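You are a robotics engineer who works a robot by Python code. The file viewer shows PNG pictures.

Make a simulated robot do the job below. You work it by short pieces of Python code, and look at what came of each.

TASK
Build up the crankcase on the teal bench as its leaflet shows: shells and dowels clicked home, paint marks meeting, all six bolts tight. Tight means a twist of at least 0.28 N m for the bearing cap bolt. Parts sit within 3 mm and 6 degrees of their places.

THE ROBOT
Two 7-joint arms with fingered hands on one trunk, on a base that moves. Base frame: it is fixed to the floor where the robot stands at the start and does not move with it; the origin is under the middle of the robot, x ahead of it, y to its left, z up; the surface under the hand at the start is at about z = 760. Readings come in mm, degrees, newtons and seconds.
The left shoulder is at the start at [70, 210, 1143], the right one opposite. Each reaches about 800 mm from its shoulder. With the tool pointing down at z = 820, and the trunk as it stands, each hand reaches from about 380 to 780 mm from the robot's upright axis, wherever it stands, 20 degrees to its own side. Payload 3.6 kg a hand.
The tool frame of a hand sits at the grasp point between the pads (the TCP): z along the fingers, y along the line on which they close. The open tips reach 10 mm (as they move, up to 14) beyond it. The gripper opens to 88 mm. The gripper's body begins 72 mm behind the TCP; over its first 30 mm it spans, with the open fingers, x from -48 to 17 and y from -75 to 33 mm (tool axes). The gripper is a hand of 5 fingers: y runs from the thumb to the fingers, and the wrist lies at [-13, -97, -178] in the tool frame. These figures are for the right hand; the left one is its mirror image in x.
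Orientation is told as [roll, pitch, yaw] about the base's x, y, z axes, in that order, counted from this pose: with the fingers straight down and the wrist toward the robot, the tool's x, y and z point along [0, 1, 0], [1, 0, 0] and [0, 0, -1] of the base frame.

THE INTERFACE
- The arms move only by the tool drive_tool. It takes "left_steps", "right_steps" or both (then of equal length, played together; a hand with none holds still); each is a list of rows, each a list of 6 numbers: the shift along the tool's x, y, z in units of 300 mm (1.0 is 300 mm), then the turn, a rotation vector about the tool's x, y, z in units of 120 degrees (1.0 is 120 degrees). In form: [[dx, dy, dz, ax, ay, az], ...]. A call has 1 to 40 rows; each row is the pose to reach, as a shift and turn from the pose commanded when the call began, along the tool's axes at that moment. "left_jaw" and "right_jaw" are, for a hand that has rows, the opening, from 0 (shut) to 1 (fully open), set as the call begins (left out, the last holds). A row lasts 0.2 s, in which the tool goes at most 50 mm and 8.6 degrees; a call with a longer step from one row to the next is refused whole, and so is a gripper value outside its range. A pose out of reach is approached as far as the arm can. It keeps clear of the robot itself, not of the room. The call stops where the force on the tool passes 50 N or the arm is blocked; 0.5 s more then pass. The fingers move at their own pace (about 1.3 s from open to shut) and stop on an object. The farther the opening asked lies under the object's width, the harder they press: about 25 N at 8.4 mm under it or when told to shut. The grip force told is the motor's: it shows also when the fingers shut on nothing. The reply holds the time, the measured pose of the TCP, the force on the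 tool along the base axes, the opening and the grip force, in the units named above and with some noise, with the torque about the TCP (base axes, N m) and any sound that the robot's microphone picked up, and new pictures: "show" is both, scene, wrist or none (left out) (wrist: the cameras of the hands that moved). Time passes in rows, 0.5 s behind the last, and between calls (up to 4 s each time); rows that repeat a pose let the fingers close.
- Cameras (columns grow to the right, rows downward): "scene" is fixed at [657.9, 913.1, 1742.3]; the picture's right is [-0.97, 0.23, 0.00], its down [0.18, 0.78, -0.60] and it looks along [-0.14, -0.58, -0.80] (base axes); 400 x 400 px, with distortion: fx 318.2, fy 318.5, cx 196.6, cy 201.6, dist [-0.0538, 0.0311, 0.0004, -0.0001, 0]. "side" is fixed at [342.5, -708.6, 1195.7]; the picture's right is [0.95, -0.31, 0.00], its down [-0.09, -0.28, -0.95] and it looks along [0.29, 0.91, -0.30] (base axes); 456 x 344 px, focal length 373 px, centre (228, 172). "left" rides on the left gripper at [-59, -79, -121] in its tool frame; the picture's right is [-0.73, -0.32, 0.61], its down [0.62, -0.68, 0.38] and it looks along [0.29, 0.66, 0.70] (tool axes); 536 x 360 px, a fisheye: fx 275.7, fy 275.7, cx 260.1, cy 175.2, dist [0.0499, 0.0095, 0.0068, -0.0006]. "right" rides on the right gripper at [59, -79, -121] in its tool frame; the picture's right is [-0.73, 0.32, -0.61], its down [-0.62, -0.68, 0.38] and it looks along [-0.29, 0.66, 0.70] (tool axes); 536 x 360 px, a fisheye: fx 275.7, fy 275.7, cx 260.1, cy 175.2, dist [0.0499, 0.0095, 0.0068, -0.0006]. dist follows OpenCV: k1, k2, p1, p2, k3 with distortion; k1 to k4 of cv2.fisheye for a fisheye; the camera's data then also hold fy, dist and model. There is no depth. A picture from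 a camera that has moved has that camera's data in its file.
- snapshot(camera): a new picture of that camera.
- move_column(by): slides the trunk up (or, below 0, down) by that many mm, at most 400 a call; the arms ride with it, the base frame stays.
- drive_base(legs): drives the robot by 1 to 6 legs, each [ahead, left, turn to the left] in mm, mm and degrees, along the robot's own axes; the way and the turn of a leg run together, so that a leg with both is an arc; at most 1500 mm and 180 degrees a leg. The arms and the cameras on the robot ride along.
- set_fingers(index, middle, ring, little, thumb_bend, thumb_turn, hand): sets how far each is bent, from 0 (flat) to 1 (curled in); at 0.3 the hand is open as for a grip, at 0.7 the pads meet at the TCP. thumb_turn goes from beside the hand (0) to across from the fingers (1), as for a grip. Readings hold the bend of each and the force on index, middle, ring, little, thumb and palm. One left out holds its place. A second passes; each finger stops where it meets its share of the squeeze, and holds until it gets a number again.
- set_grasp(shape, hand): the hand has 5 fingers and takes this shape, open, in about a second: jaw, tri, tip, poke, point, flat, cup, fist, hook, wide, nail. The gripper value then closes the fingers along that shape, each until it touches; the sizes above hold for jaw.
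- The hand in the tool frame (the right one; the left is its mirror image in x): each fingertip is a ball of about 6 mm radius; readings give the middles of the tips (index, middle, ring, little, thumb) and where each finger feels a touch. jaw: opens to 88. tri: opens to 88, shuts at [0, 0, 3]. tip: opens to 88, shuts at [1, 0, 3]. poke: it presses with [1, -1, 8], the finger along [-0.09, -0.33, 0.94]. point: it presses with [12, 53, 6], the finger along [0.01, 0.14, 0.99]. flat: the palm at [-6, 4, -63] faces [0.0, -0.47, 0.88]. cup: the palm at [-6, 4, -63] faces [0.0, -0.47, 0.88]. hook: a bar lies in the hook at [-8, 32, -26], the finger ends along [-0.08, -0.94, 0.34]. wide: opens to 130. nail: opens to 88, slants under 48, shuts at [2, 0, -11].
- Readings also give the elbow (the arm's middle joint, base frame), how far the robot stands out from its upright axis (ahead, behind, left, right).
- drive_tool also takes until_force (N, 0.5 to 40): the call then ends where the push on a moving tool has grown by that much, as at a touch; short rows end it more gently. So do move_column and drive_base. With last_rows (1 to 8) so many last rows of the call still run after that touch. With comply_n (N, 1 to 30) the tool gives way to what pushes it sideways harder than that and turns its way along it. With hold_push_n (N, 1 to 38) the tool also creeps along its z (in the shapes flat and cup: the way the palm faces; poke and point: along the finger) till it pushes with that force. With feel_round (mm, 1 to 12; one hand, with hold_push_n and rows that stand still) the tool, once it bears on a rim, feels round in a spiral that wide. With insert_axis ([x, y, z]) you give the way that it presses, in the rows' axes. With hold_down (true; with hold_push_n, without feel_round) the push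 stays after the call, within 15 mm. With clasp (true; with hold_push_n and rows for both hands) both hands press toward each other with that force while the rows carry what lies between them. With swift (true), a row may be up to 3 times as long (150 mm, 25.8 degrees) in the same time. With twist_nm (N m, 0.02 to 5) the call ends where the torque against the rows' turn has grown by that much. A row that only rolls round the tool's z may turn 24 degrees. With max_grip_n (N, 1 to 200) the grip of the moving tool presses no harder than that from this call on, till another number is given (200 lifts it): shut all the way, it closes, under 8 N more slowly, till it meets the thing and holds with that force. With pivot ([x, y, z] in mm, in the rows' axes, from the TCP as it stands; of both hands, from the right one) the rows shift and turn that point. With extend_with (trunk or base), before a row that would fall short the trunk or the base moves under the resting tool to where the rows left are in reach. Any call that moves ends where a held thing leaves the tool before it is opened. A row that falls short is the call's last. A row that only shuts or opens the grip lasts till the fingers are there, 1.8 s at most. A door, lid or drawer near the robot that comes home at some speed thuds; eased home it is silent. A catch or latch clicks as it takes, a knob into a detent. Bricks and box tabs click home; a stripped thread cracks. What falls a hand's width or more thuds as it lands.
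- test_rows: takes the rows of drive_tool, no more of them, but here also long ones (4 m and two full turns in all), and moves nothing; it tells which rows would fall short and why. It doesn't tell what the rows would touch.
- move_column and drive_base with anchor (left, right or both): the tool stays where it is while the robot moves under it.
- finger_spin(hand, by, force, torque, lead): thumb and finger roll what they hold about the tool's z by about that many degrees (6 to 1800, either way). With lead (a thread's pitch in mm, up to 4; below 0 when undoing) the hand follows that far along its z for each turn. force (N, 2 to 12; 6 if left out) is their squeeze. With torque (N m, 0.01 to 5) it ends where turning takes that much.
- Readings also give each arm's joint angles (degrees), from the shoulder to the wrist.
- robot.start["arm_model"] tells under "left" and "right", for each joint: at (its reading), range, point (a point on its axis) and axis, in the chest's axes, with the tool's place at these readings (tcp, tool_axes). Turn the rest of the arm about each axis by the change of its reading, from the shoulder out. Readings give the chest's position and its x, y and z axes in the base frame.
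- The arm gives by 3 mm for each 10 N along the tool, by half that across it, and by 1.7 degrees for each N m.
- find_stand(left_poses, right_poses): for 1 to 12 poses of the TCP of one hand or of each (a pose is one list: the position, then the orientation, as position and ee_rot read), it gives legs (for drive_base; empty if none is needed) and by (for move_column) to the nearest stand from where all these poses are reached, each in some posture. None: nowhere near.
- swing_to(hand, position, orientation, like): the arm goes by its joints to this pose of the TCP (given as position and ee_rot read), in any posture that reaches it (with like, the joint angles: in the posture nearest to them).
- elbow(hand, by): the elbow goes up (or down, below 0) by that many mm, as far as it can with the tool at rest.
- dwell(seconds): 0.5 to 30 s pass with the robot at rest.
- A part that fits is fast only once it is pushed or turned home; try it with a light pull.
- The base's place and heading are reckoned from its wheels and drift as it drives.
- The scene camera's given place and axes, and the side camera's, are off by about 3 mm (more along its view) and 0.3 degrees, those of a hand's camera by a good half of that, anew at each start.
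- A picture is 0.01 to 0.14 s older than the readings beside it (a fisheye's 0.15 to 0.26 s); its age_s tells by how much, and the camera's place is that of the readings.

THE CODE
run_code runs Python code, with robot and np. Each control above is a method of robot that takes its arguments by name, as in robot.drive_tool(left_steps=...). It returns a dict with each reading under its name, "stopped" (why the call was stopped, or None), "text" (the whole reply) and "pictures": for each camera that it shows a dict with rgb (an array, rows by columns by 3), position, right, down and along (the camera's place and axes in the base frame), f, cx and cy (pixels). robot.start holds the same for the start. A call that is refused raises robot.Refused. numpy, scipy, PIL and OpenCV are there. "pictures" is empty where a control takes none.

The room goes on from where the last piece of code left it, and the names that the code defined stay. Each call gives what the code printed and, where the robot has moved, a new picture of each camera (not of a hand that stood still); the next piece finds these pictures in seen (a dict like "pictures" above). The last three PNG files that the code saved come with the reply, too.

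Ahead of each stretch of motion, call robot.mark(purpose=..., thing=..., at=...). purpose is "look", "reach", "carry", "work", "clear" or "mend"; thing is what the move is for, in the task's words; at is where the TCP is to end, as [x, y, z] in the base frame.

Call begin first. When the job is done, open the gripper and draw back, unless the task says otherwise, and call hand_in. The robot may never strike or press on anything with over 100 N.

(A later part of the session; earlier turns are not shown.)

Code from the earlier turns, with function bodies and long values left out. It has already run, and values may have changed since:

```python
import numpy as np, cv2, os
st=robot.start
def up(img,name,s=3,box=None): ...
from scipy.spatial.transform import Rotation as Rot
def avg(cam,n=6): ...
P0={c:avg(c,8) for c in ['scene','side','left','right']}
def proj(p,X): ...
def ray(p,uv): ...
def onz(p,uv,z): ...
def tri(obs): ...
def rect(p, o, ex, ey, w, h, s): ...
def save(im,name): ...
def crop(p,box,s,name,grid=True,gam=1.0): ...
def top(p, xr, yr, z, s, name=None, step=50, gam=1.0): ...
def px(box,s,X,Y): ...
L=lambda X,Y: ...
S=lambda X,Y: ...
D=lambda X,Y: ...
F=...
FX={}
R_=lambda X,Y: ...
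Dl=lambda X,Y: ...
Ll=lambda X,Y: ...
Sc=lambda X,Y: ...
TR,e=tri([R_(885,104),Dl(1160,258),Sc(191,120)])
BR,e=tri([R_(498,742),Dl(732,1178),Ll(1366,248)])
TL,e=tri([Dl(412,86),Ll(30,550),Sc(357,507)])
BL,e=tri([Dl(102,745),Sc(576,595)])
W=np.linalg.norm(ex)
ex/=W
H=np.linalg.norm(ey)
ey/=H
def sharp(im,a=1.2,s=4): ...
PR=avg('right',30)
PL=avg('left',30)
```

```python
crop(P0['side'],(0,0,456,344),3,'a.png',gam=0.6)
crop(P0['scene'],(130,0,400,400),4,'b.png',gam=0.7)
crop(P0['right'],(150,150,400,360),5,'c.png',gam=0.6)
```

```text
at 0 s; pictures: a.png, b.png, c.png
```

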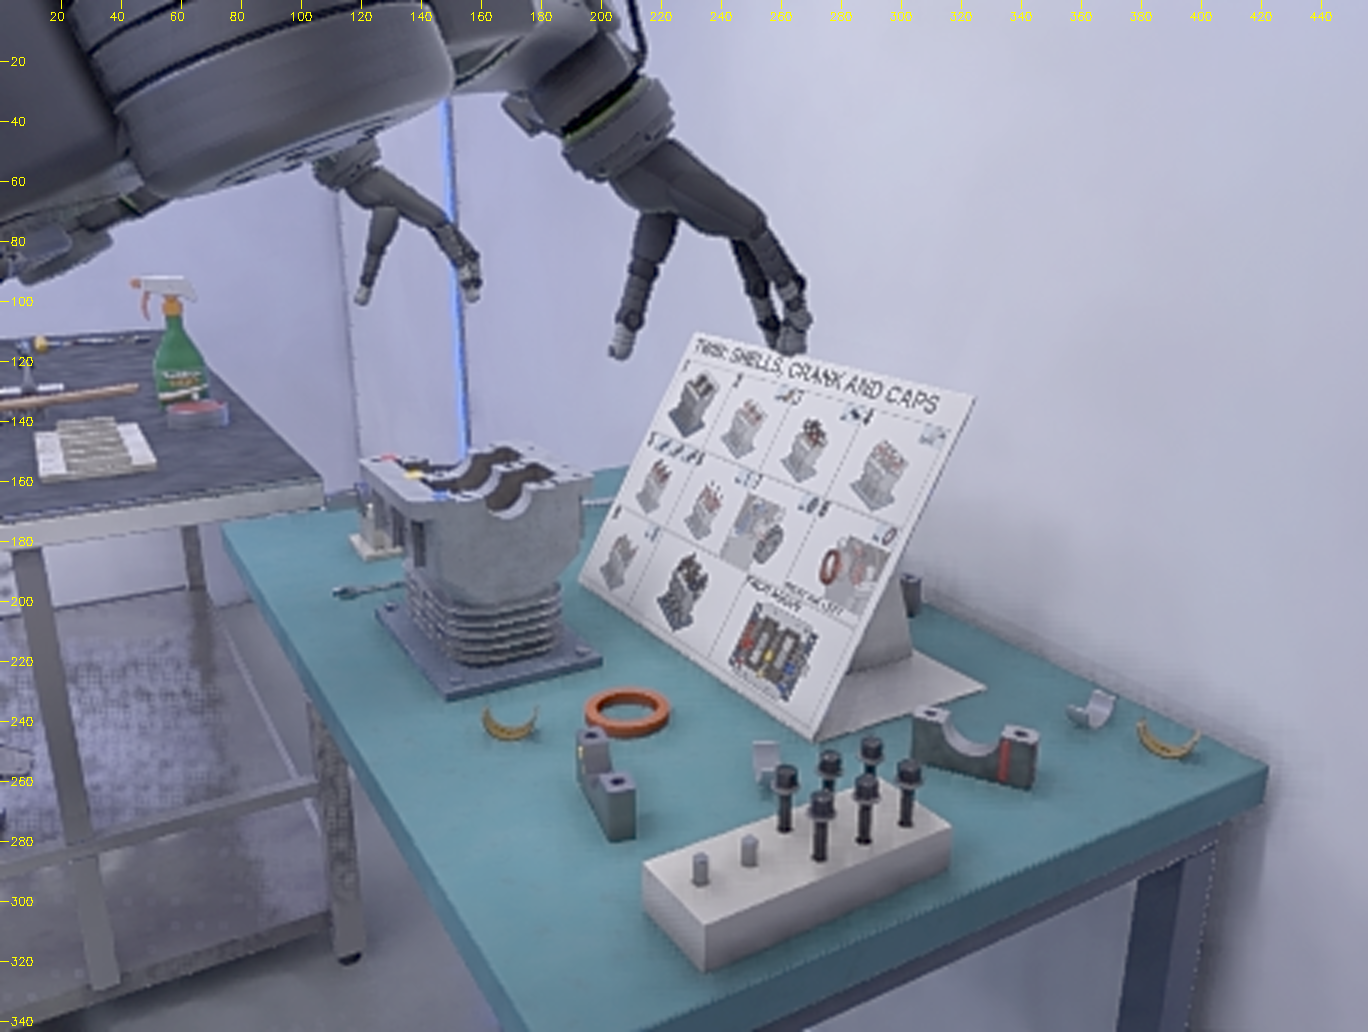

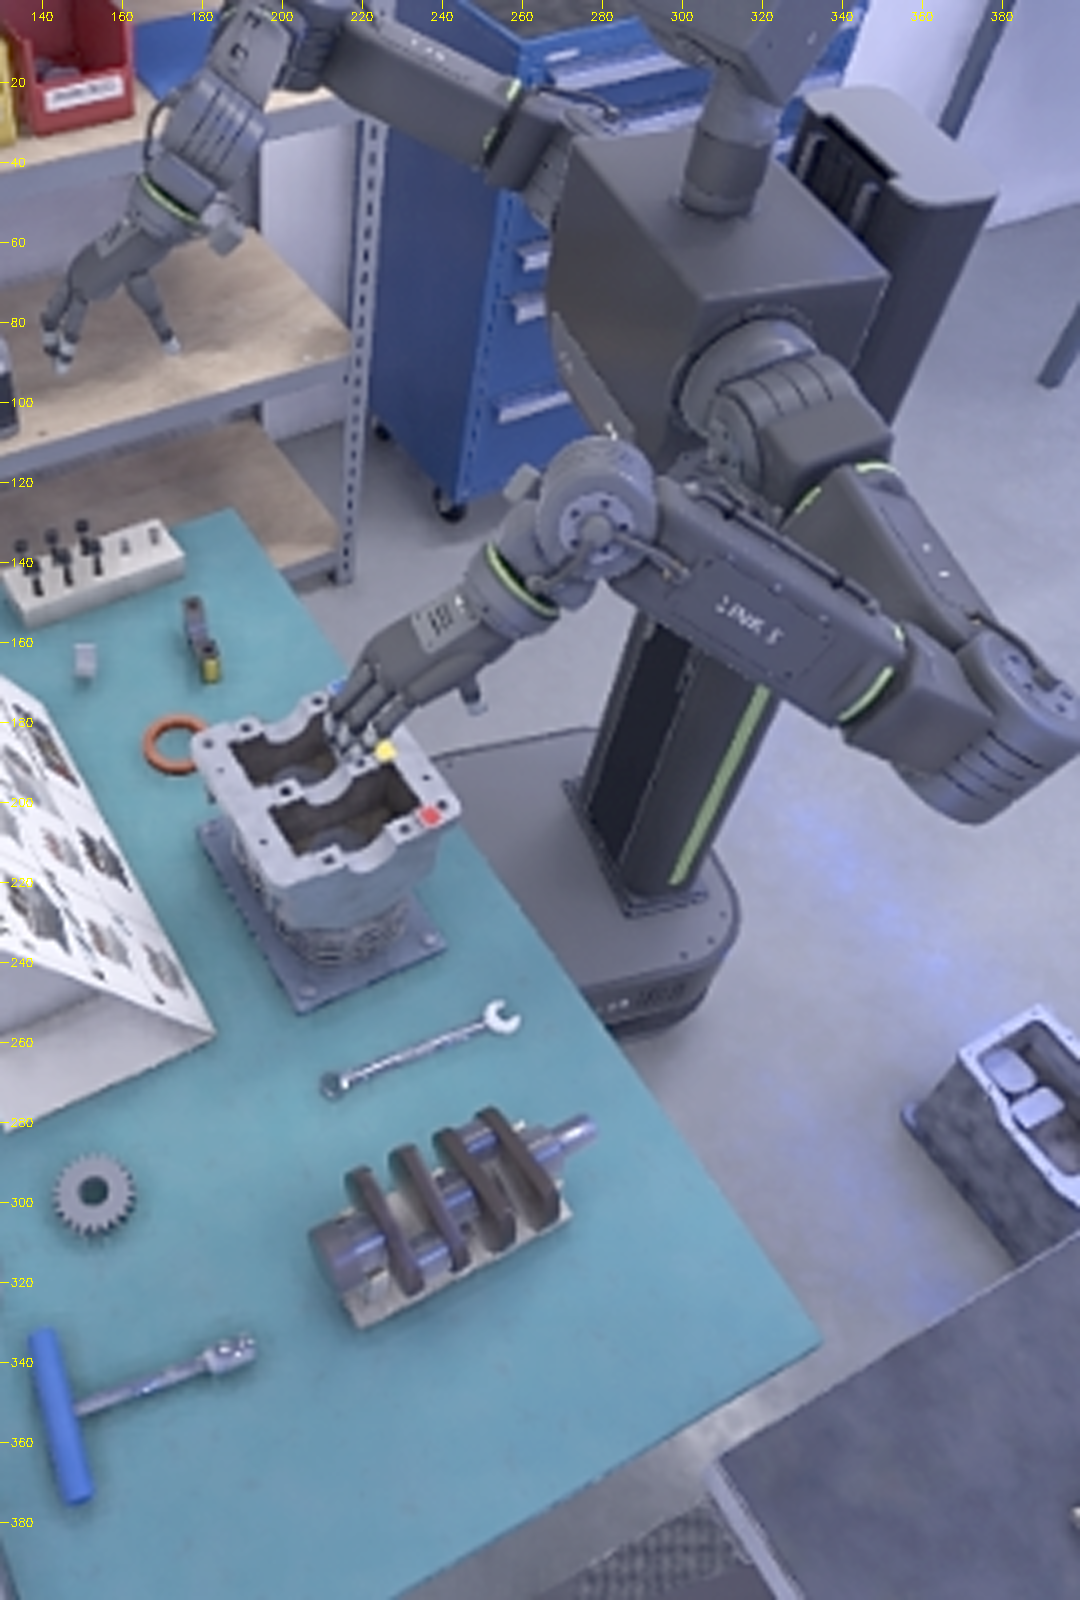

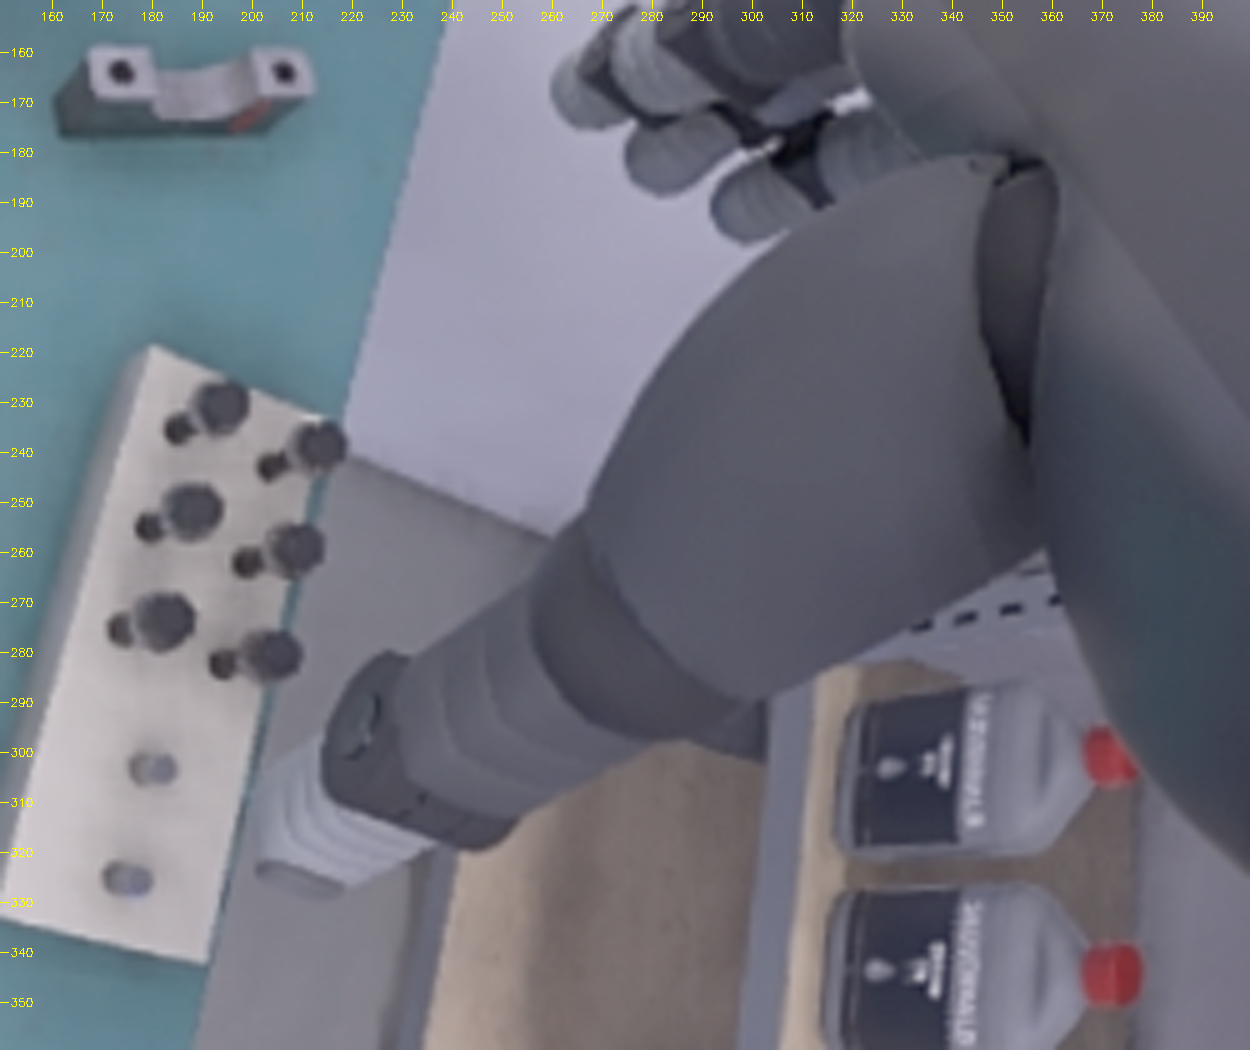

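```python
AM=st['arm_model']
R0=np.array([[0,1,0],[1,0,0],[0,0,-1.]]).T   # columns: tool x,y,z
def rpy2R(rpy): return Rot.from_euler('xyz',rpy,degrees=True).as_matrix()@R0
def R2rpy(R): return Rot.from_matrix(R@R0.T).as_euler('xyz',degrees=True)
def rv(v): return Rot.from_rotvec(np.radians(v)).as_matrix()
def Rz(a): return rv([0,0,a])
def rod(a,t):
    K=np.array([[0,-a[2],a[1]],[a[2],0,-a[0]],[-a[1],a[0],0]]);return np.eye(3)+np.sin(t)*K+(1-np.cos(t))*K@K
MD={}
for h in ['left','right']:
    m=AM[h];ax=np.array(m['axis']);ax/=np.linalg.norm(ax,axis=1)[:,None]
    T=np.array(m['tool_axes']).T;u,_,vt=np.linalg.svd(T)
    MD[h]=dict(at=np.array(m['at']),pt=np.array(m['point']),ax=ax,tcp=np.array(m['tcp']),T=u@vt,rg=np.array(m['range']))
def fk(h,q,chest=(np.zeros(3),np.eye(3))):
    m=MD[h];R=chest[1].copy();t=np.array(chest[0],float);P=[];A=[]
    for i in range(7):
        P.append(R@m['pt'][i]+t);A.append(R@m['ax'][i])
        Ri=rod(m['ax'][i],np.radians(q[i]-m['at'][i]))
        t=t+R@(m['pt'][i]-Ri@m['pt'][i]);R=R@Ri
    return R@m['tcp']+t,R@m['T'],np.array(P),np.array(A)
def chest_of(r): return np.array(r['chest position']),np.array(r['chest axes']).T
for h in ['left','right']:
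    p,R,P,A=fk(h,st[h+'_joint angles'],chest_of(st));print(h,p,R2rpy(R),st[h+'_position']);print(P.round())
    print('q=0',fk(h,np.zeros(7))[2].round(),fk(h,np.zeros(7))[3].round(2),fk(h,np.zeros(7))[0].round())
def overlay(p,pts,name,s=3,box=None,gam=0.7,rad=None,lines=None):
    if box is None: box=(0,0,p['rgb'].shape[1],p['rgb'].shape[0])
    im=crop(p,box,s,None,gam=gam)
    f=lambda X:(proj(p,X)-np.array(box[:2])+.5)*s
    if pts is not None and len(pts):
        uv=f(pts)
        for i,q in enumerate(uv):
            cv2.circle(im,tuple(np.round(q).astype(int)),2,(255,0,0),-1)
            if rad is not None:
                d=(np.array(pts[i])-p['position'])@p['along'];cv2.circle(im,tuple(np.round(q).astype(int)),int(abs(rad[i]*p['f']/d*s)),(0,255,0),1)
    for ln in (lines or []):
        cv2.polylines(im,[np.round(f(ln)*16).astype(np.int32)],False,(0,255,0),1,cv2.LINE_AA,4)
    if name: save(im,name)
    return im
pts=[];rad=[]
for h in ['left','right']:
    p,R,P,A=fk(h,st[h+'_joint angles'],chest_of(st))
    sg=1 if h=='right' else -1
    pts+=[P[1],P[3],P[4],(P[4]+P[5])/2,P[5],P[6],p+R@[59*sg,-79,-121],p];rad+=[50,50,50,50,50,40,20,5]
overlay(P0['scene'],np.array(pts),'a.png',5,(130,0,400,230),rad=rad)
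overlay(P0['side'],np.array(pts),'b.png',4,(0,0,300,140),rad=rad)
```

```text
left [ 425.38882168  373.31660932 1083.78933035] [ 0.05489049 -0.08737649  0.00717555] [428.2, 375.6, 1083.6]
[[  70.  142. 1142.]
 [  70.  210. 1142.]
 [  69.  301. 1139.]
 [  94.  517. 1145.]
 [ 179.  492. 1186.]
 [ 328.  386. 1261.]
 [ 361.  386. 1218.]]
q=0 [[  67.  141.    0.]
 [  67.  209.    1.]
 [  68.  209.  -92.]
 [  97.  209. -306.]
 [  68.  210. -400.]
 [  69.  210. -598.]
 [  69.  210. -653.]] [[ 0. -1. -0.]
 [ 1.  0.  0.]
 [-0. -0.  1.]
 [-0. -1. -0.]
 [-0. -0.  1.]
 [ 0. -1. -0.]
 [-0. -0.  1.]] [  39.  197. -798.]
right [ 552.1556696   -79.76550959 1097.9759322 ] [-0.00035686 -0.09809496  0.01674227] [554.9, -78.2, 1097.7]
[[  70. -143. 1142.]
 [  70. -211. 1142.]
 [ 142. -261. 1171.]
 [ 324. -352. 1244.]
 [ 383. -276. 1261.]
 [ 455.  -92. 1276.]
 [ 488.  -92. 1232.]]
q=0 [[  67. -144.    0.]
 [  67. -212.    0.]
 [  67. -211.  -92.]
 [  97. -211. -307.]
 [  68. -211. -400.]
 [  69. -211. -598.]
 [  69. -211. -653.]] [[ 0. -1. -0.]
 [-1.  0. -0.]
 [ 0.  0. -1.]
 [-0. -1. -0.]
 [ 0.  0. -1.]
 [-0. -1. -0.]
 [ 0.  0. -1.]] [  39. -198. -798.]
at 0 s; pictures: a.png, b.png
```

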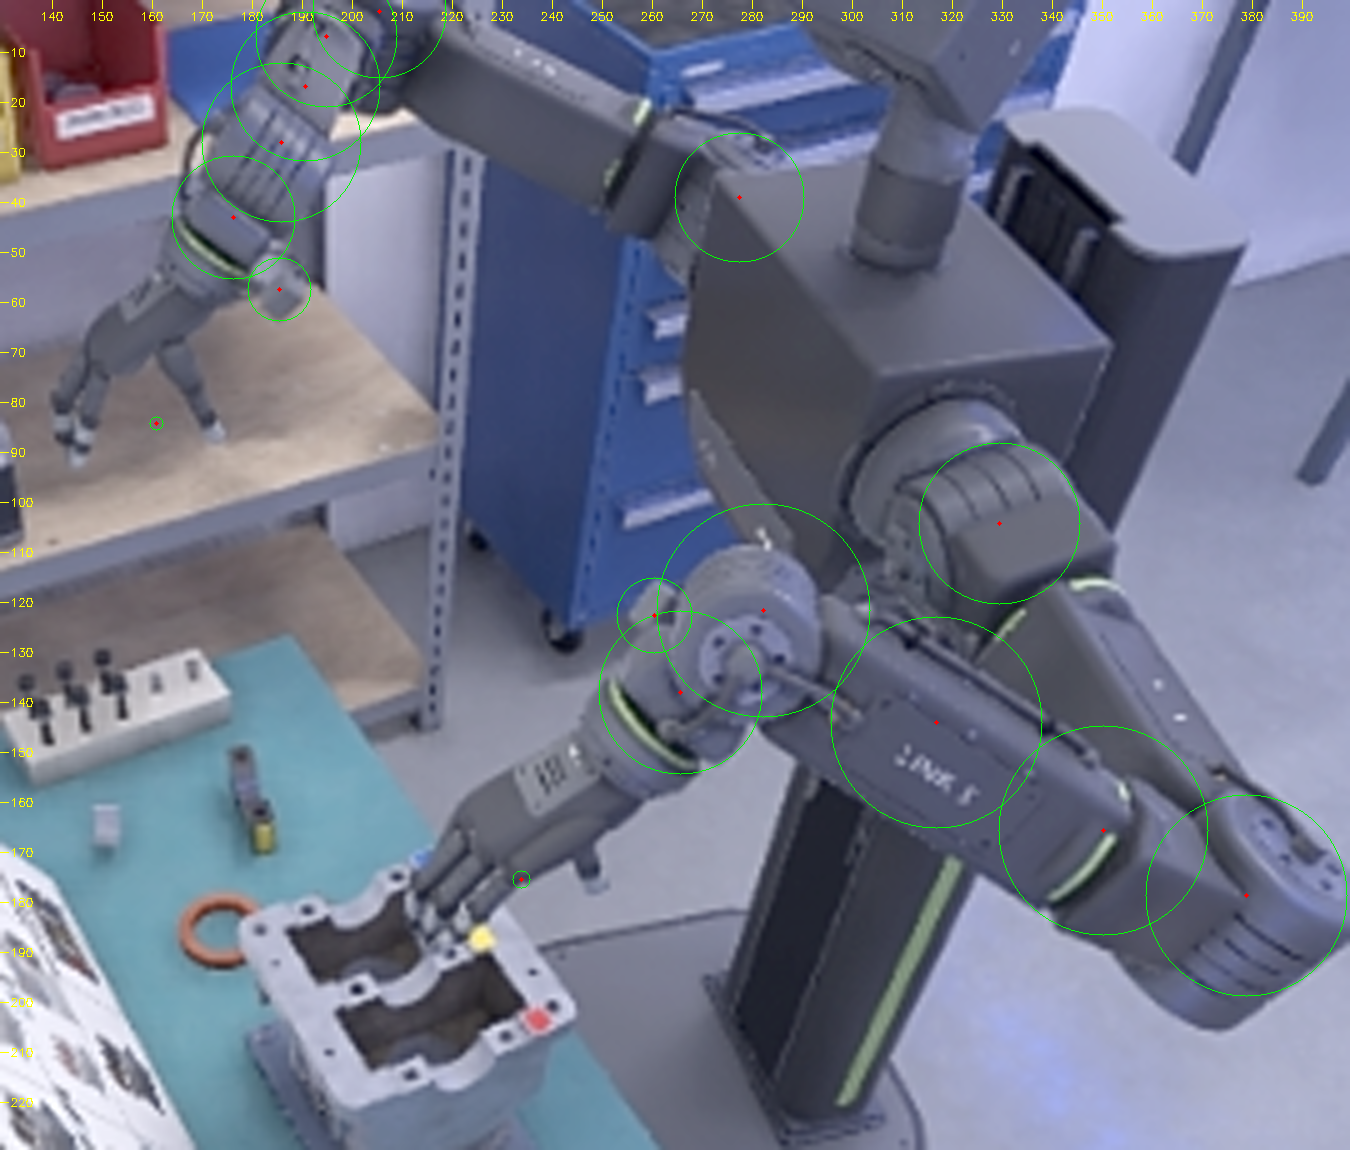

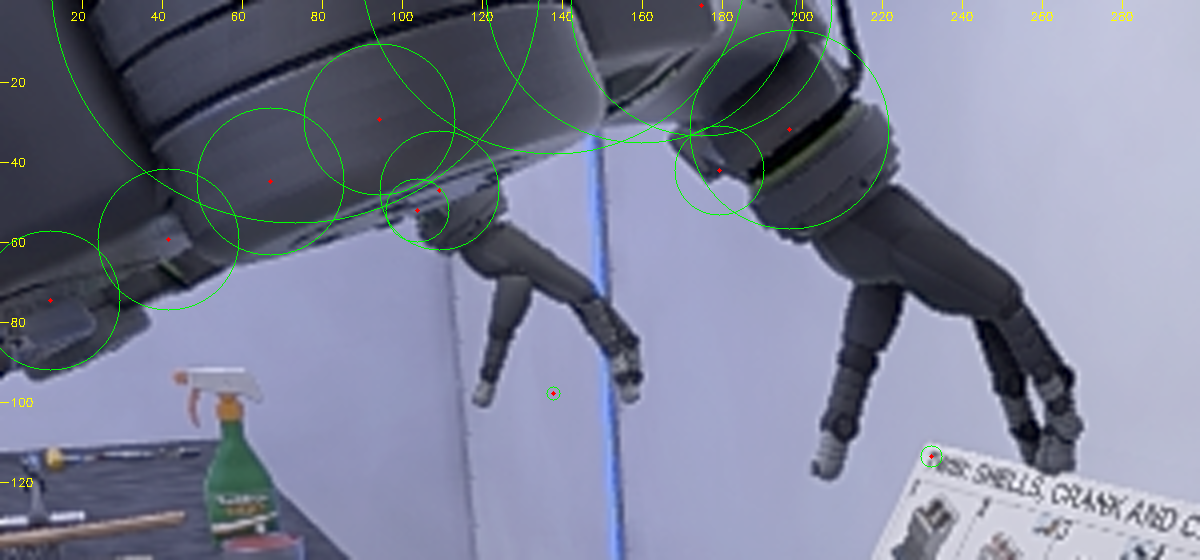

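```python
for k,o in F.items():
    z=930 if k[1] not in 'NF' else 926
    print(k,onz(*o[0],z).round(1), onz(*o[1],z).round(1))
a=onz(*F['rN'][0],926);b=onz(*F['bN'][0],926);c=onz(*F['rF'][0],926);d=onz(*F['bF'][0],926)
print(np.linalg.norm(a-b),np.linalg.norm(c-d),np.linalg.norm(a-c),np.linalg.norm(b-d))
print(np.degrees(np.arctan2((b-a)[0],-(b-a)[1])),np.degrees(np.arctan2((d-c)[0],-(d-c)[1])),np.degrees(np.arctan2((c-a)[1],(c-a)[0])),np.degrees(np.arctan2((d-b)[1],(d-b)[0])))
C0=(a+b+c+d)/4;print(C0)
TH=13.0;OB=np.array([C0[0],C0[1],0])
def w2b(X): return (np.array(X,float)-OB)@Rz(TH)
def b2w(U): return np.array(U,float)@Rz(TH).T+OB
def topb(p,ur,vr,z,s,name=None,step=50,gam=1.0):
    im=rect(p,b2w([ur[1],vr[1],z]),-Rz(TH)[:,1],-Rz(TH)[:,0],vr[1]-vr[0],ur[1]-ur[0],s).copy()
    if gam!=1: im=(255*(im/255.)**gam).astype(np.uint8)
    for y in range(int(np.ceil(vr[0]/step))*step,int(vr[1])+1,step):
        X=int(round((vr[1]-y)*s)); cv2.line(im,(X,0),(X,10),(255,255,0),1); cv2.putText(im,str(y),(X-14,22),0,0.4,(255,255,0),1)
        for x in range(int(np.ceil(ur[0]/step))*step,int(ur[1])+1,step):
            cv2.circle(im,(X,int(round((ur[1]-x)*s))),1,(255,255,0),-1)
    for x in range(int(np.ceil(ur[0]/step))*step,int(ur[1])+1,step):
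        Y=int(round((ur[1]-x)*s)); cv2.line(im,(0,Y),(10,Y),(255,255,0),1); cv2.putText(im,str(x),(12,Y+4),0,0.4,(255,255,0),1)
    if name: save(im,name)
    return im
topb(P0['scene'],(-220,500),(-650,650),762,1.25,'a.png')
topb(PL,(-110,110),(-130,130),926,5,'b.png',step=20)
print([w2b(x).round() for x in (TL,TR,BL,BR)])
crop(P0['scene'],(75,180,150,270),12,'c.png')
```

```text
red [391.5 359.9 930. ] [396.  363.5 930. ]
yel [407.6 285.8 930. ] [411.5 291.4 930. ]
blue [423.9 211.5 930. ] [423.1 226.8 930. ]
dowN [378.7 351.9 930. ] [383.5 354.9 930. ]
dowF [550.1 244.1 930. ] [552.2 250.1 930. ]
rN [414.3 364.9 926. ] [417.9 368.  926. ]
rF [481.9 379.7 926. ] [484.3 382.7 926. ]
yN [430.5 290.7 926. ] [434.5 296.  926. ]
yF [498.  305.4 926. ] [500.8 310.3 926. ]
bN [446.6 216.7 926. ] [451.5 222.6 926. ]
bF [514.1 231.1 926. ] [517.3 237.9 926. ]
s1 [382.2 321.7 930. ] [387.6 325.6 930. ]
s2 [529.1 353.8 930. ] [530.3 357.1 930. ]
s3 [546.3 274.5 930. ] [548.1 279.9 930. ]
151.69935864568225 152.0580155648754 69.26547950297021 69.0260984781866
12.304918153088648 12.214437259699494 12.334152524861771 12.036703672139534
[464.21719378 298.11259409 926.        ]
[array([ 297.,   99., 1024.]), array([ 301., -321., 1021.]), array([148., 100., 764.]), array([ 146., -327.,  764.])]
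at 0 s; pictures: a.png, b.png, c.png
```

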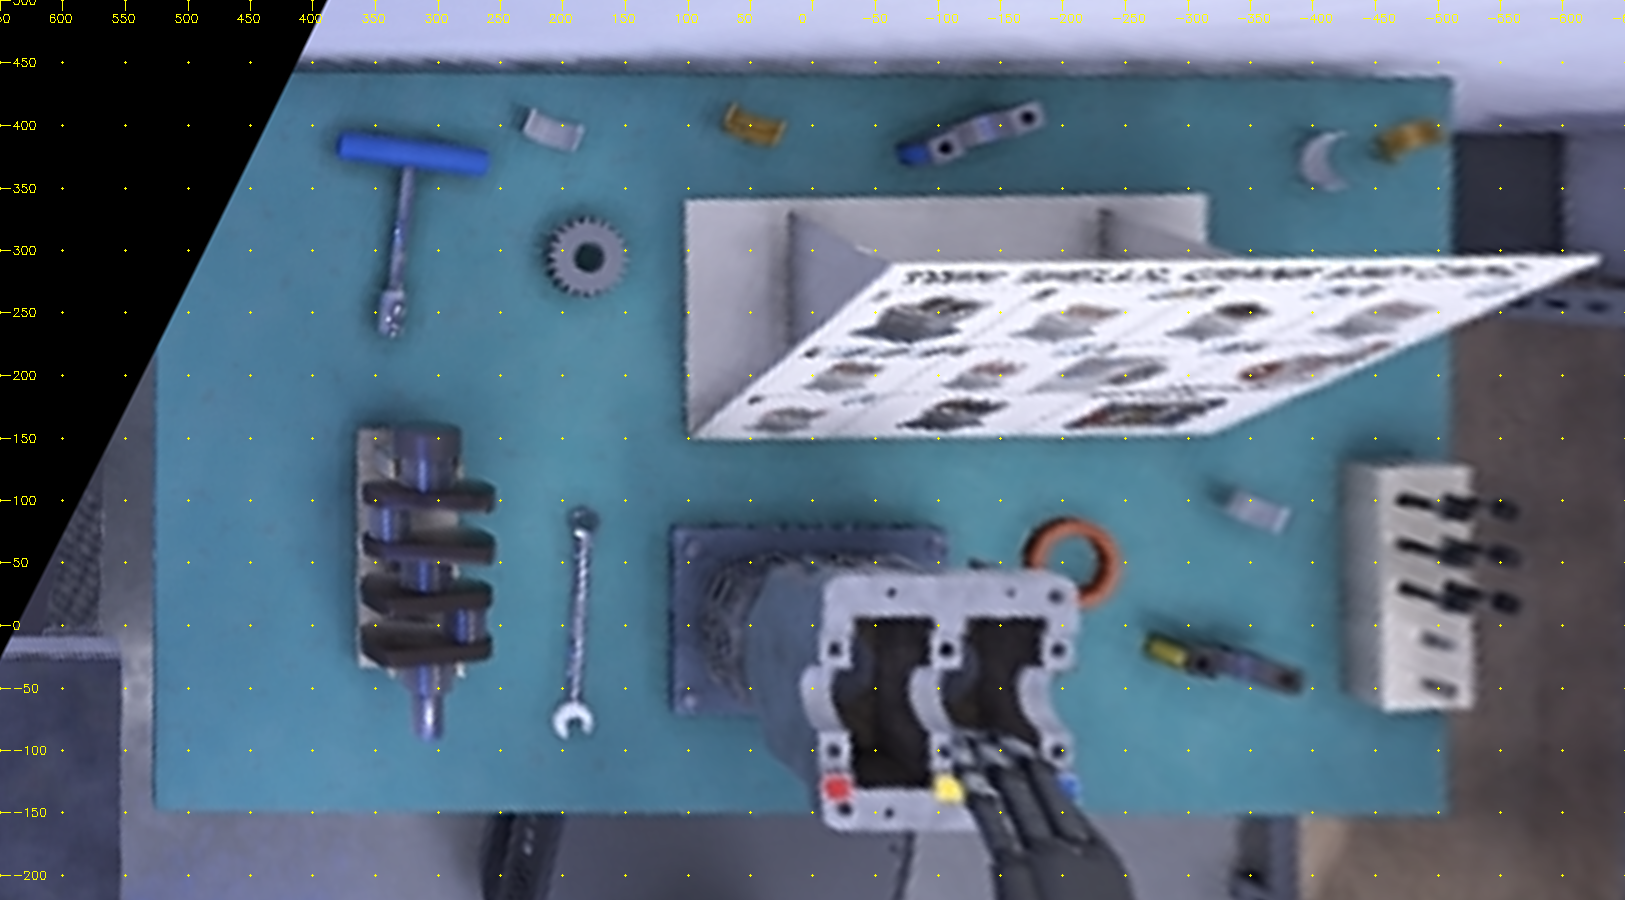

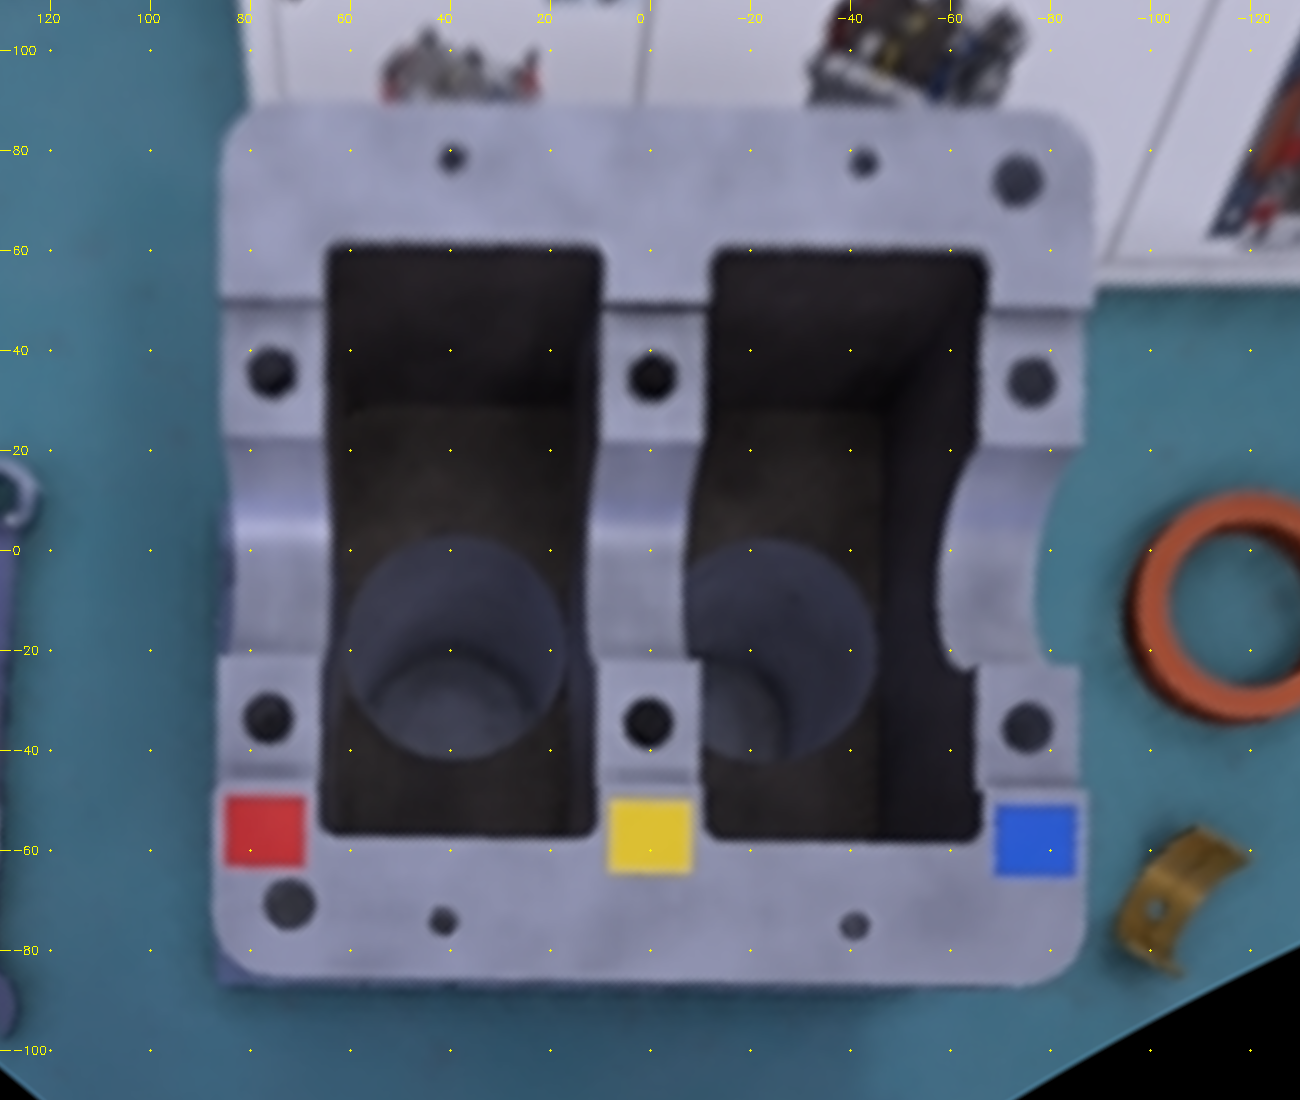

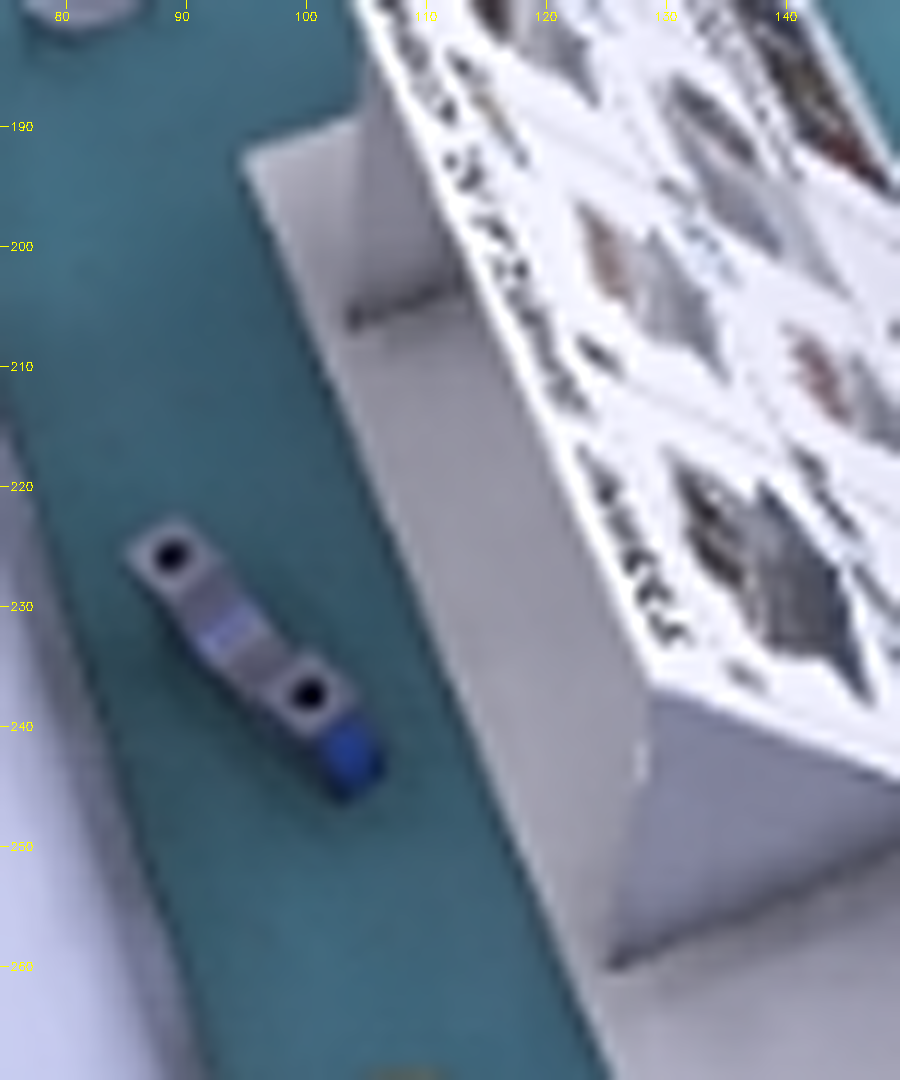

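```python
TH=12.25
Z={}
for h in ['left','right']:
    p,R,P,A=fk(h,np.zeros(7));Z[h]=dict(p=p,R=R,S=P[1],E=P[3],W=P[5],A=A,wt=R.T@(P[5]-p))
    print(h,Z[h]['wt'],R.round(2))
def ik_all(h,p,R,chest,npsi=36):
    z=Z[h];pc=chest[1].T@(np.array(p,float)-chest[0]);Rc=chest[1].T@R
    W=pc+Rc@z['wt'];d=W-z['S'];D=np.linalg.norm(d)
    a=z['E']-z['S'];b=z['W']-z['E']
    qs=np.radians(np.linspace(12,150,277))
    bx=b[0]*np.cos(qs)-b[2]*np.sin(qs);bz=b[0]*np.sin(qs)+b[2]*np.cos(qs)
    Ds=np.sqrt((a[0]+bx)**2+(a[1]+b[1])**2+(a[2]+bz)**2)
    if D>Ds.max() or D<Ds.min(): return np.zeros((0,7))
    q4=np.interp(-D,-Ds,qs);R4=rod(np.array([0,-1.,0]),q4);w0=a+R4@b
    n=d/D;w=w0/np.linalg.norm(w0);c=np.cross(w,n)
    Ra=rod(c/np.linalg.norm(c),np.arctan2(np.linalg.norm(c),w@n))
    Rs=Rot.from_rotvec(np.outer(np.arange(npsi)*2*np.pi/npsi,n))*Rot.from_matrix(Ra)
    e=Rs.as_euler('YXZ',degrees=True);s=np.sign(z['A'][[0,1,2,3,4,5,6],[1,0,2,1,2,1,2]])
    Rw=(Rs*Rot.from_matrix(R4)).inv()*Rot.from_matrix(Rc@z['R'].T);f=Rw.as_euler('ZYZ',degrees=True)
    out=[]
    wrap=lambda x:(x+180)%360-180
    for ee in (e,np.c_[e[:,0]+180,180-e[:,1],e[:,2]+180]):
        for ff in (f,np.c_[f[:,0]+180,-f[:,1],f[:,2]+180]):
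            q=np.c_[ee,np.full(npsi,-np.degrees(q4)),ff]*s
            out.append(wrap(q))
    q=np.vstack(out);rg=MD[h]['rg']
    return q[np.all((q>=rg[:,0])&(q<=rg[:,1]),1)]
def jmargin(h,q):
    rg=MD[h]['rg'];return np.min(np.minimum(q-rg[:,0],rg[:,1]-q),-1)
for h in ['left','right']:
    q=ik_all(h,np.array(st[h+'_position'])-[0,0,30],rpy2R(st[h+'_ee_rot']),chest_of(st),72);print(q.round()[::3]);print(fk(h,q[0],chest_of(st))[0])
def chest_at(u,v,hd,z):   # bench-frame stand -> chest pose in the base frame
    return b2w([u,v,z]),Rz(TH+hd)
def sdbox(U,lo,hi):
    lo=np.array(lo,float);hi=np.array(hi,float);d=np.maximum(lo-U,U-hi)
    return np.linalg.norm(np.maximum(d,0),axis=-1)+np.minimum(d.max(-1),0)
OBST={'case':([-88,-88,760],[88,88,932]),'block':([-70,-500,760],[130,-422,850]),'crank':([-60,275,760],[175,385,885]),
 'sup1':([200,12,760],[335,22,900]),'sup2':([200,-238,760],[335,-228,900]),'table':([-900,555,0],[-5,1400,950])}
def envd(X,skip=()):
    U=w2b(X);D={}
    D['wall']=452-U[:,0]
    D['bench']=sdbox(U,[-150,-512,700],[442,525,760])
    e=np.array([151,0,261.]);Ln=np.linalg.norm(e);e/=Ln;nn=np.array([e[2],0,-e[0]]);o=np.array([148,0,762.])
    Lc=np.c_[(U-o)@e,U[:,1],(U-o)@nn]
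    D['leaf']=sdbox(Lc,[0,-325,-2],[Ln,101,5])
    for k,(lo,hi) in OBST.items():
        if k not in skip: D[k]=sdbox(U,lo,hi)
    return D
def hand_sph(h,p,R):
    sg=1 if h=='right' else -1
    pts=np.array([[-13,-97,-178],[-13,-64,-134],[-13,-50,-115],[59,-79,-121],[-5,-30,-92],[-25,-30,-92],[-2,-5,-78],[-30,-5,-78],[0,18,-60],[-30,18,-60],[0,-35,-65],[0,-25,-35],[0,28,-35],[-30,28,-35]],float)
    rad=np.array([50,40,40,22,24,24,20,20,15,15,14,10,10,10.]);pts[:,0]*=sg
    return p+pts@R.T,rad
def arm_sph(h,q,chest):
    p,R,P,A=fk(h,q,chest)
    t=np.linspace(0,1,7)[:,None]
    pts=np.vstack([P[1]+(P[3]-P[1])*t[2:],P[4]+(P[5]-P[4])*t[::2],P[4]+(P[5]-P[4])*t[1::2]]);rad=np.array([52,52,52,55,62]+[50]*7,float)
    hp,hr=hand_sph(h,p,R)
    return np.vstack([pts,hp]),np.r_[rad,hr]
def clear(h,q,chest,skip=()):
    X,r=arm_sph(h,q,chest);D=envd(X,skip)
    Xc=(X[4:]-chest[0])@chest[1];D2={k:(v-r).min() for k,v in D.items()}
    D2['self']=min((sdbox(Xc,[-60,-140,-200],[165,140,100])-r[4:]).min(),(sdbox(Xc,[-260,-110,-1000],[-60,110,300])-r[4:]).min(),(sdbox(Xc,[-40,-90,100],[160,90,380])-r[4:]).min())
    k=min(D2,key=D2.get);return D2[k],k
def best(h,p,R,chest,skip=(),npsi=36):
    Q=ik_all(h,p,R,chest,npsi)
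    if not len(Q): return None
    b=None
    for q in Q:
        c,k=clear(h,q,chest,skip);m=jmargin(h,q);sc=min(c,40)/2+min(m,20)
        sc=min(min(c,40)/2,min(m,20))+0.1*sc
        if b is None or sc>b[0]: b=(sc,round(c),k,round(m),q.round())
    return b
def Rb(yaw=0,tx=0,ty=0):
    # tool pointing down, yaw in bench frame, then tilts about the tool's own x and y
    return Rz(TH+yaw)@R0@rv([tx,0,0])@rv([0,ty,0])
print(w2b([0,0,0]))
```

```text
left [  12.64811128  -96.82712858 -177.85619277] [[ 0.   0.8 -0.6]
 [ 1.   0.   0. ]
 [ 0.  -0.6 -0.8]]
right [ -12.58446448  -96.77171655 -177.92569036] [[ 0.   0.8 -0.6]
 [ 1.   0.   0. ]
 [ 0.  -0.6 -0.8]]
[[ -16.   85.   37.  125.   79.  -79.   32.]
 [ 163.    1.  142.  125. -105.  -30.  -99.]
 [ 155.   -9.  134.  125.  -95.  -44. -103.]
 [ 144.  -17.  124.  125.  -88.  -57. -103.]
 [ 132.  -23.  112.  125.  -83.  -71. -102.]
 [ 166.    5.  144.  125.   71.   26.   84.]
 [ 158.   -6.  137.  125.   82.   39.   78.]
 [ 148.  -14.  127.  125.   89.   53.   77.]
 [ 136.  -21.  116.  125.   96.   66.   78.]
 [ 104.   93.  -85.  125.   81.  -75.   33.]
 [  28.  103.  -17.  125.   86.  -61.   35.]
 [  17.  116.  -15.  125.   93.  -48.   35.]
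 [  11.  128.  -17.  125.  101.  -34.   32.]
 [   5.  141.  -20.  125.  116.  -21.   23.]
 [ 104.   93.  -85.  125.  -99.   75. -147.]
 [  28.  103.  -17.  125.  -94.   61. -145.]
 [  17.  116.  -15.  125.  -87.   48. -145.]
 [  11.  128.  -17.  125.  -79.   34. -148.]
 [   5.  141.  -20.  125.  -64.   21. -157.]]
[ 427.84974087  376.08097025 1053.55796275]
[[ 146.   13. -145.  103.  104.  -38.   74.]
 [ 138.   21. -133.  103.   93.  -50.   76.]
 [ 128.   28. -119.  103.   84.  -62.   76.]
 [ 115.   32. -103.  103.   76.  -74.   74.]
 [ 143.   16. -141.  103.  -80.   42. -105.]
 [ 135.   24. -128.  103.  -90.   54. -104.]
 [ 124.   30. -114.  103.  -99.   66. -105.]
 [ 111.   33.  -97.  103. -107.   78. -108.]]
[ 554.57994037  -78.43934352 1069.96190905]
[-516.90031817 -192.82837662    0.        ]
at 0 s; pictures: none, as the robot has not moved
```

```python
import time
def tryposes(stand,poses,zs=(1100,1200,1300,1400),npsi=24):
    out=[]
    for nm,h,U,Rs,skip in poses:
        bb=None
        for z in zs:
            ch=chest_at(stand[0],stand[1],stand[2],z)
            for lab,R in Rs:
                b=best(h,b2w(U),R,ch,skip,npsi)
                if b and (bb is None or b[0]>bb[0][0]): bb=(b,z,lab)
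        out.append((nm,bb))
    return out
O=lambda *L:[(l,Rb(*l)) for l in L]
poses=[('g1','right',[-38,-194,778],O((-30,0,0)),()),
('placeR','right',[0,-76,935],O((0,0,0)),('case',)),
('placeR76','right',[0,76,935],O((0,0,0)),('case',)),
('placeL-76','left',[0,-76,935],O((0,0,0)),('case',)),
('placeL76','left',[0,76,935],O((0,0,0)),('case',)),
('g2 dia','right',[388,-477,778],O((-66,0,0),(-66,0,15),(-66,0,-15),(-66,0,30),(-66,0,-30)),()),
('g2 wid','right',[388,-477,778],O((24,0,0),(24,15,0),(24,-15,0)),()),
('g3 dia','left',[400,47,778],O((-103,0,15),(-103,0,-15),(-103,0,30),(-103,0,-30)),()),
('g3 wid','left',[400,47,778],O((-13,0,45),(-13,0,-45),(-13,0,55),(-13,0,-55)),()),
('s3','left',[395,210,772],O((-15,0,0),(-15,0,20),(-15,0,-20)),()),
('crankpick','left',[45,320,860],O((0,0,0)),('crank',)),
('crankplace','left',[0,0,955],O((90,0,0)),('case',)),
('blue','left',[393,-120,790],O((-68,0,0),(-68,20,0),(-68,-20,0),(-68,0,10),(-68,0,-10)),()),
]
t=time.time()
for stand in [(-330,-150,0),(-300,-50,0),(-300,100,0),(-280,100,-30)]:
    print('stand',stand)
    for nm,bb in tryposes(stand,poses):
        print('  ',nm,None if bb is None else (bb[0][1:4],bb[0][4],bb[1],bb[2]))
print(time.time()-t)
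```

```text
stand (-330, -150, 0)
   g1 ((-6, 'case', 19), array([-13.,  -1., -41.,  76., -50., -62.,  92.]), 1400, (-30, 0, 0))
   placeR ((18, 'self', 14), array([ 142.,   -9., -116.,  127.,   85.,  -59.,  134.]), 1100, (0, 0, 0))
   placeR76 None
   placeL-76 ((45, 'self', 17), array([-23.,   5., -28., 119., -24., -64.,  30.]), 1400, (0, 0, 0))
   placeL76 ((47, 'self', 20), array([-30.,   1.,   5., 124.,   6., -57.,  -4.]), 1400, (0, 0, 0))
   g2 dia ((37, 'bench', 22), array([  86.,   22., -125.,   41.,   73.,  -52.,  109.]), 1100, (-66, 0, 15))
   g2 wid ((26, 'wall', 33), array([ 54.,  25., -18.,  36.,  65., -48., -48.]), 1100, (24, -15, 0))
   g3 dia None
   g3 wid ((-39, 'leaf', 23), array([  75.,    2., -113.,   33.,   30.,  -58.,   37.]), 1100, (-13, 0, 55))
   s3 ((16, 'wall', 33), array([ 66.,  28., -64.,  35.,  53., -41., -11.]), 1100, (-15, 0, 20))
   crankpick ((127, 'bench', 21), array([ 127.,   12.,  126.,  120.,  -70.,  -59., -138.]), 1100, (0, 0, 0))
   crankplace ((82, 'self', 6), array([ 152.,    5., -141.,  132.,  -53.,   70.,  -13.]), 1100, (90, 0, 0))
   blue None
stand (-300, -50, 0)
   g1 ((-6, 'case', 25), array([-22.,  12., -34.,  89., -45., -56.,  89.]), 1400, (-30, 0, 0))
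   placeR ((32, 'self', 16), array([-25.,   2., -36., 117., -34., -65.,  36.]), 1400, (0, 0, 0))
   placeR76 ((33, 'self', 6), array([  -9.,  -11.,  -56.,   93.,  136.,   75., -124.]), 1400, (0, 0, 0))
   placeL-76 ((44, 'self', 7), array([ -14.,    4.,  -50.,  111.,  144.,   74., -129.]), 1400, (0, 0, 0))
   placeL76 ((40, 'self', 18), array([-31.,  10., -21., 126., -18., -59.,  26.]), 1400, (0, 0, 0))
   g2 dia ((36, 'bench', 30), array([  85.,   37., -117.,   48.,   65.,  -49.,  104.]), 1100, (-66, 0, 15))
   g2 wid ((26, 'wall', 16), array([ 62.,  33., -27.,  18.,  88., -51., -69.]), 1100, (24, -15, 0))
   g3 dia ((19, 'leaf', 11), array([  74.,    6.,  -90.,   13.,  136.,  -60., -126.]), 1100, (-103, 0, 30))
   g3 wid ((-41, 'leaf', 14), array([ 72.,  -1., -95.,  40.,  22., -67.,  36.]), 1100, (-13, 0, 45))
   s3 ((16, 'wall', 36), array([ 47.,  13., -29.,  40.,  12., -43.,  -6.]), 1200, (-15, 0, 20))
   crankpick ((125, 'bench', 23), array([-28.,  22.,  20., 117.,  33., -58.,  -8.]), 1300, (0, 0, 0))
   crankplace ((73, 'self', 9), array([ 127.,  -10., -129.,  121.,  -59.,   72.,   11.]), 1200, (90, 0, 0))
   blue None
stand (-300, 100, 0)
   g1 ((-6, 'case', 29), array([-16.,  42., -46.,  92., -29., -52., 107.]), 1400, (-30, 0, 0))
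   placeR ((57, 'self', 17), array([-24.,  37., -31., 127., -13., -61.,  52.]), 1400, (0, 0, 0))
   placeR76 ((31, 'self', 16), array([-25.,   1., -36., 117., -34., -65.,  36.]), 1400, (0, 0, 0))
   placeL-76 ((18, 'self', 3), array([ -8., -20., -57.,  82., -48., -74.,  59.]), 1400, (0, 0, 0))
   placeL76 ((44, 'self', 7), array([-14.,   5., -50., 111., -36., -74.,  51.]), 1400, (0, 0, 0))
   g2 dia None
   g2 wid None
   g3 dia None
   g3 wid None
   s3 ((16, 'wall', 20), array([ 53.,  -3., -41.,  29.,   2., -44.,  15.]), 1200, (-15, 0, 20))
   crankpick ((49, 'self', 24), array([-25.,   1.,   3., 106.,   5., -44.,  -4.]), 1400, (0, 0, 0))
   crankplace None
   blue None
stand (-280, 100, -30)
   g1 ((-5, 'case', 30), array([ 24.,  32., -91.,  82., -17., -51., 102.]), 1400, (-30, 0, 0))
   placeR ((51, 'self', 20), array([-18.,   3., -29., 115.,  -5., -61.,  -3.]), 1400, (0, 0, 0))
   placeR76 ((33, 'self', 17), array([-15.,  -2., -56., 105., -28., -64.,  25.]), 1400, (0, 0, 0))
   placeL-76 ((26, 'self', 13), array([ 143.,   -7., -118.,  129.,   99.,  -68.,  151.]), 1100, (0, 0, 0))
   placeL76 ((37, 'self', 7), array([-35.,   7., -32., 125., -45., -74.,  65.]), 1400, (0, 0, 0))
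   g2 dia None
   g2 wid None
   g3 dia ((22, 'sup1', 26), array([  56.,   28., -112.,   28.,    6.,   30.,   31.]), 1300, (-103, 0, 30))
   g3 wid ((4, 'wall', 21), array([ 28.,   6.,  31.,  59.,  43., -60., -14.]), 1200, (-13, 0, -45))
   s3 ((16, 'wall', 37), array([ 16.,  15.,   6.,  61., -12., -44.,   8.]), 1300, (-15, 0, 20))
   crankpick ((125, 'bench', 25), array([-41.,  62., -37., 113., -35., -55., 121.]), 1400, (0, 0, 0))
   crankplace ((79, 'self', 12), array([ 126.,   -8., -134.,  116.,  138.,  -69., -159.]), 1200, (90, 0, 0))
   blue ((-21, 'sup1', 54), array([ 72.,  34., -92.,  61., 110., -18., -32.]), 1100, (-68, -20, 0))
1.6019401550292969
at 0 s; pictures: none, as the robot has not moved
```

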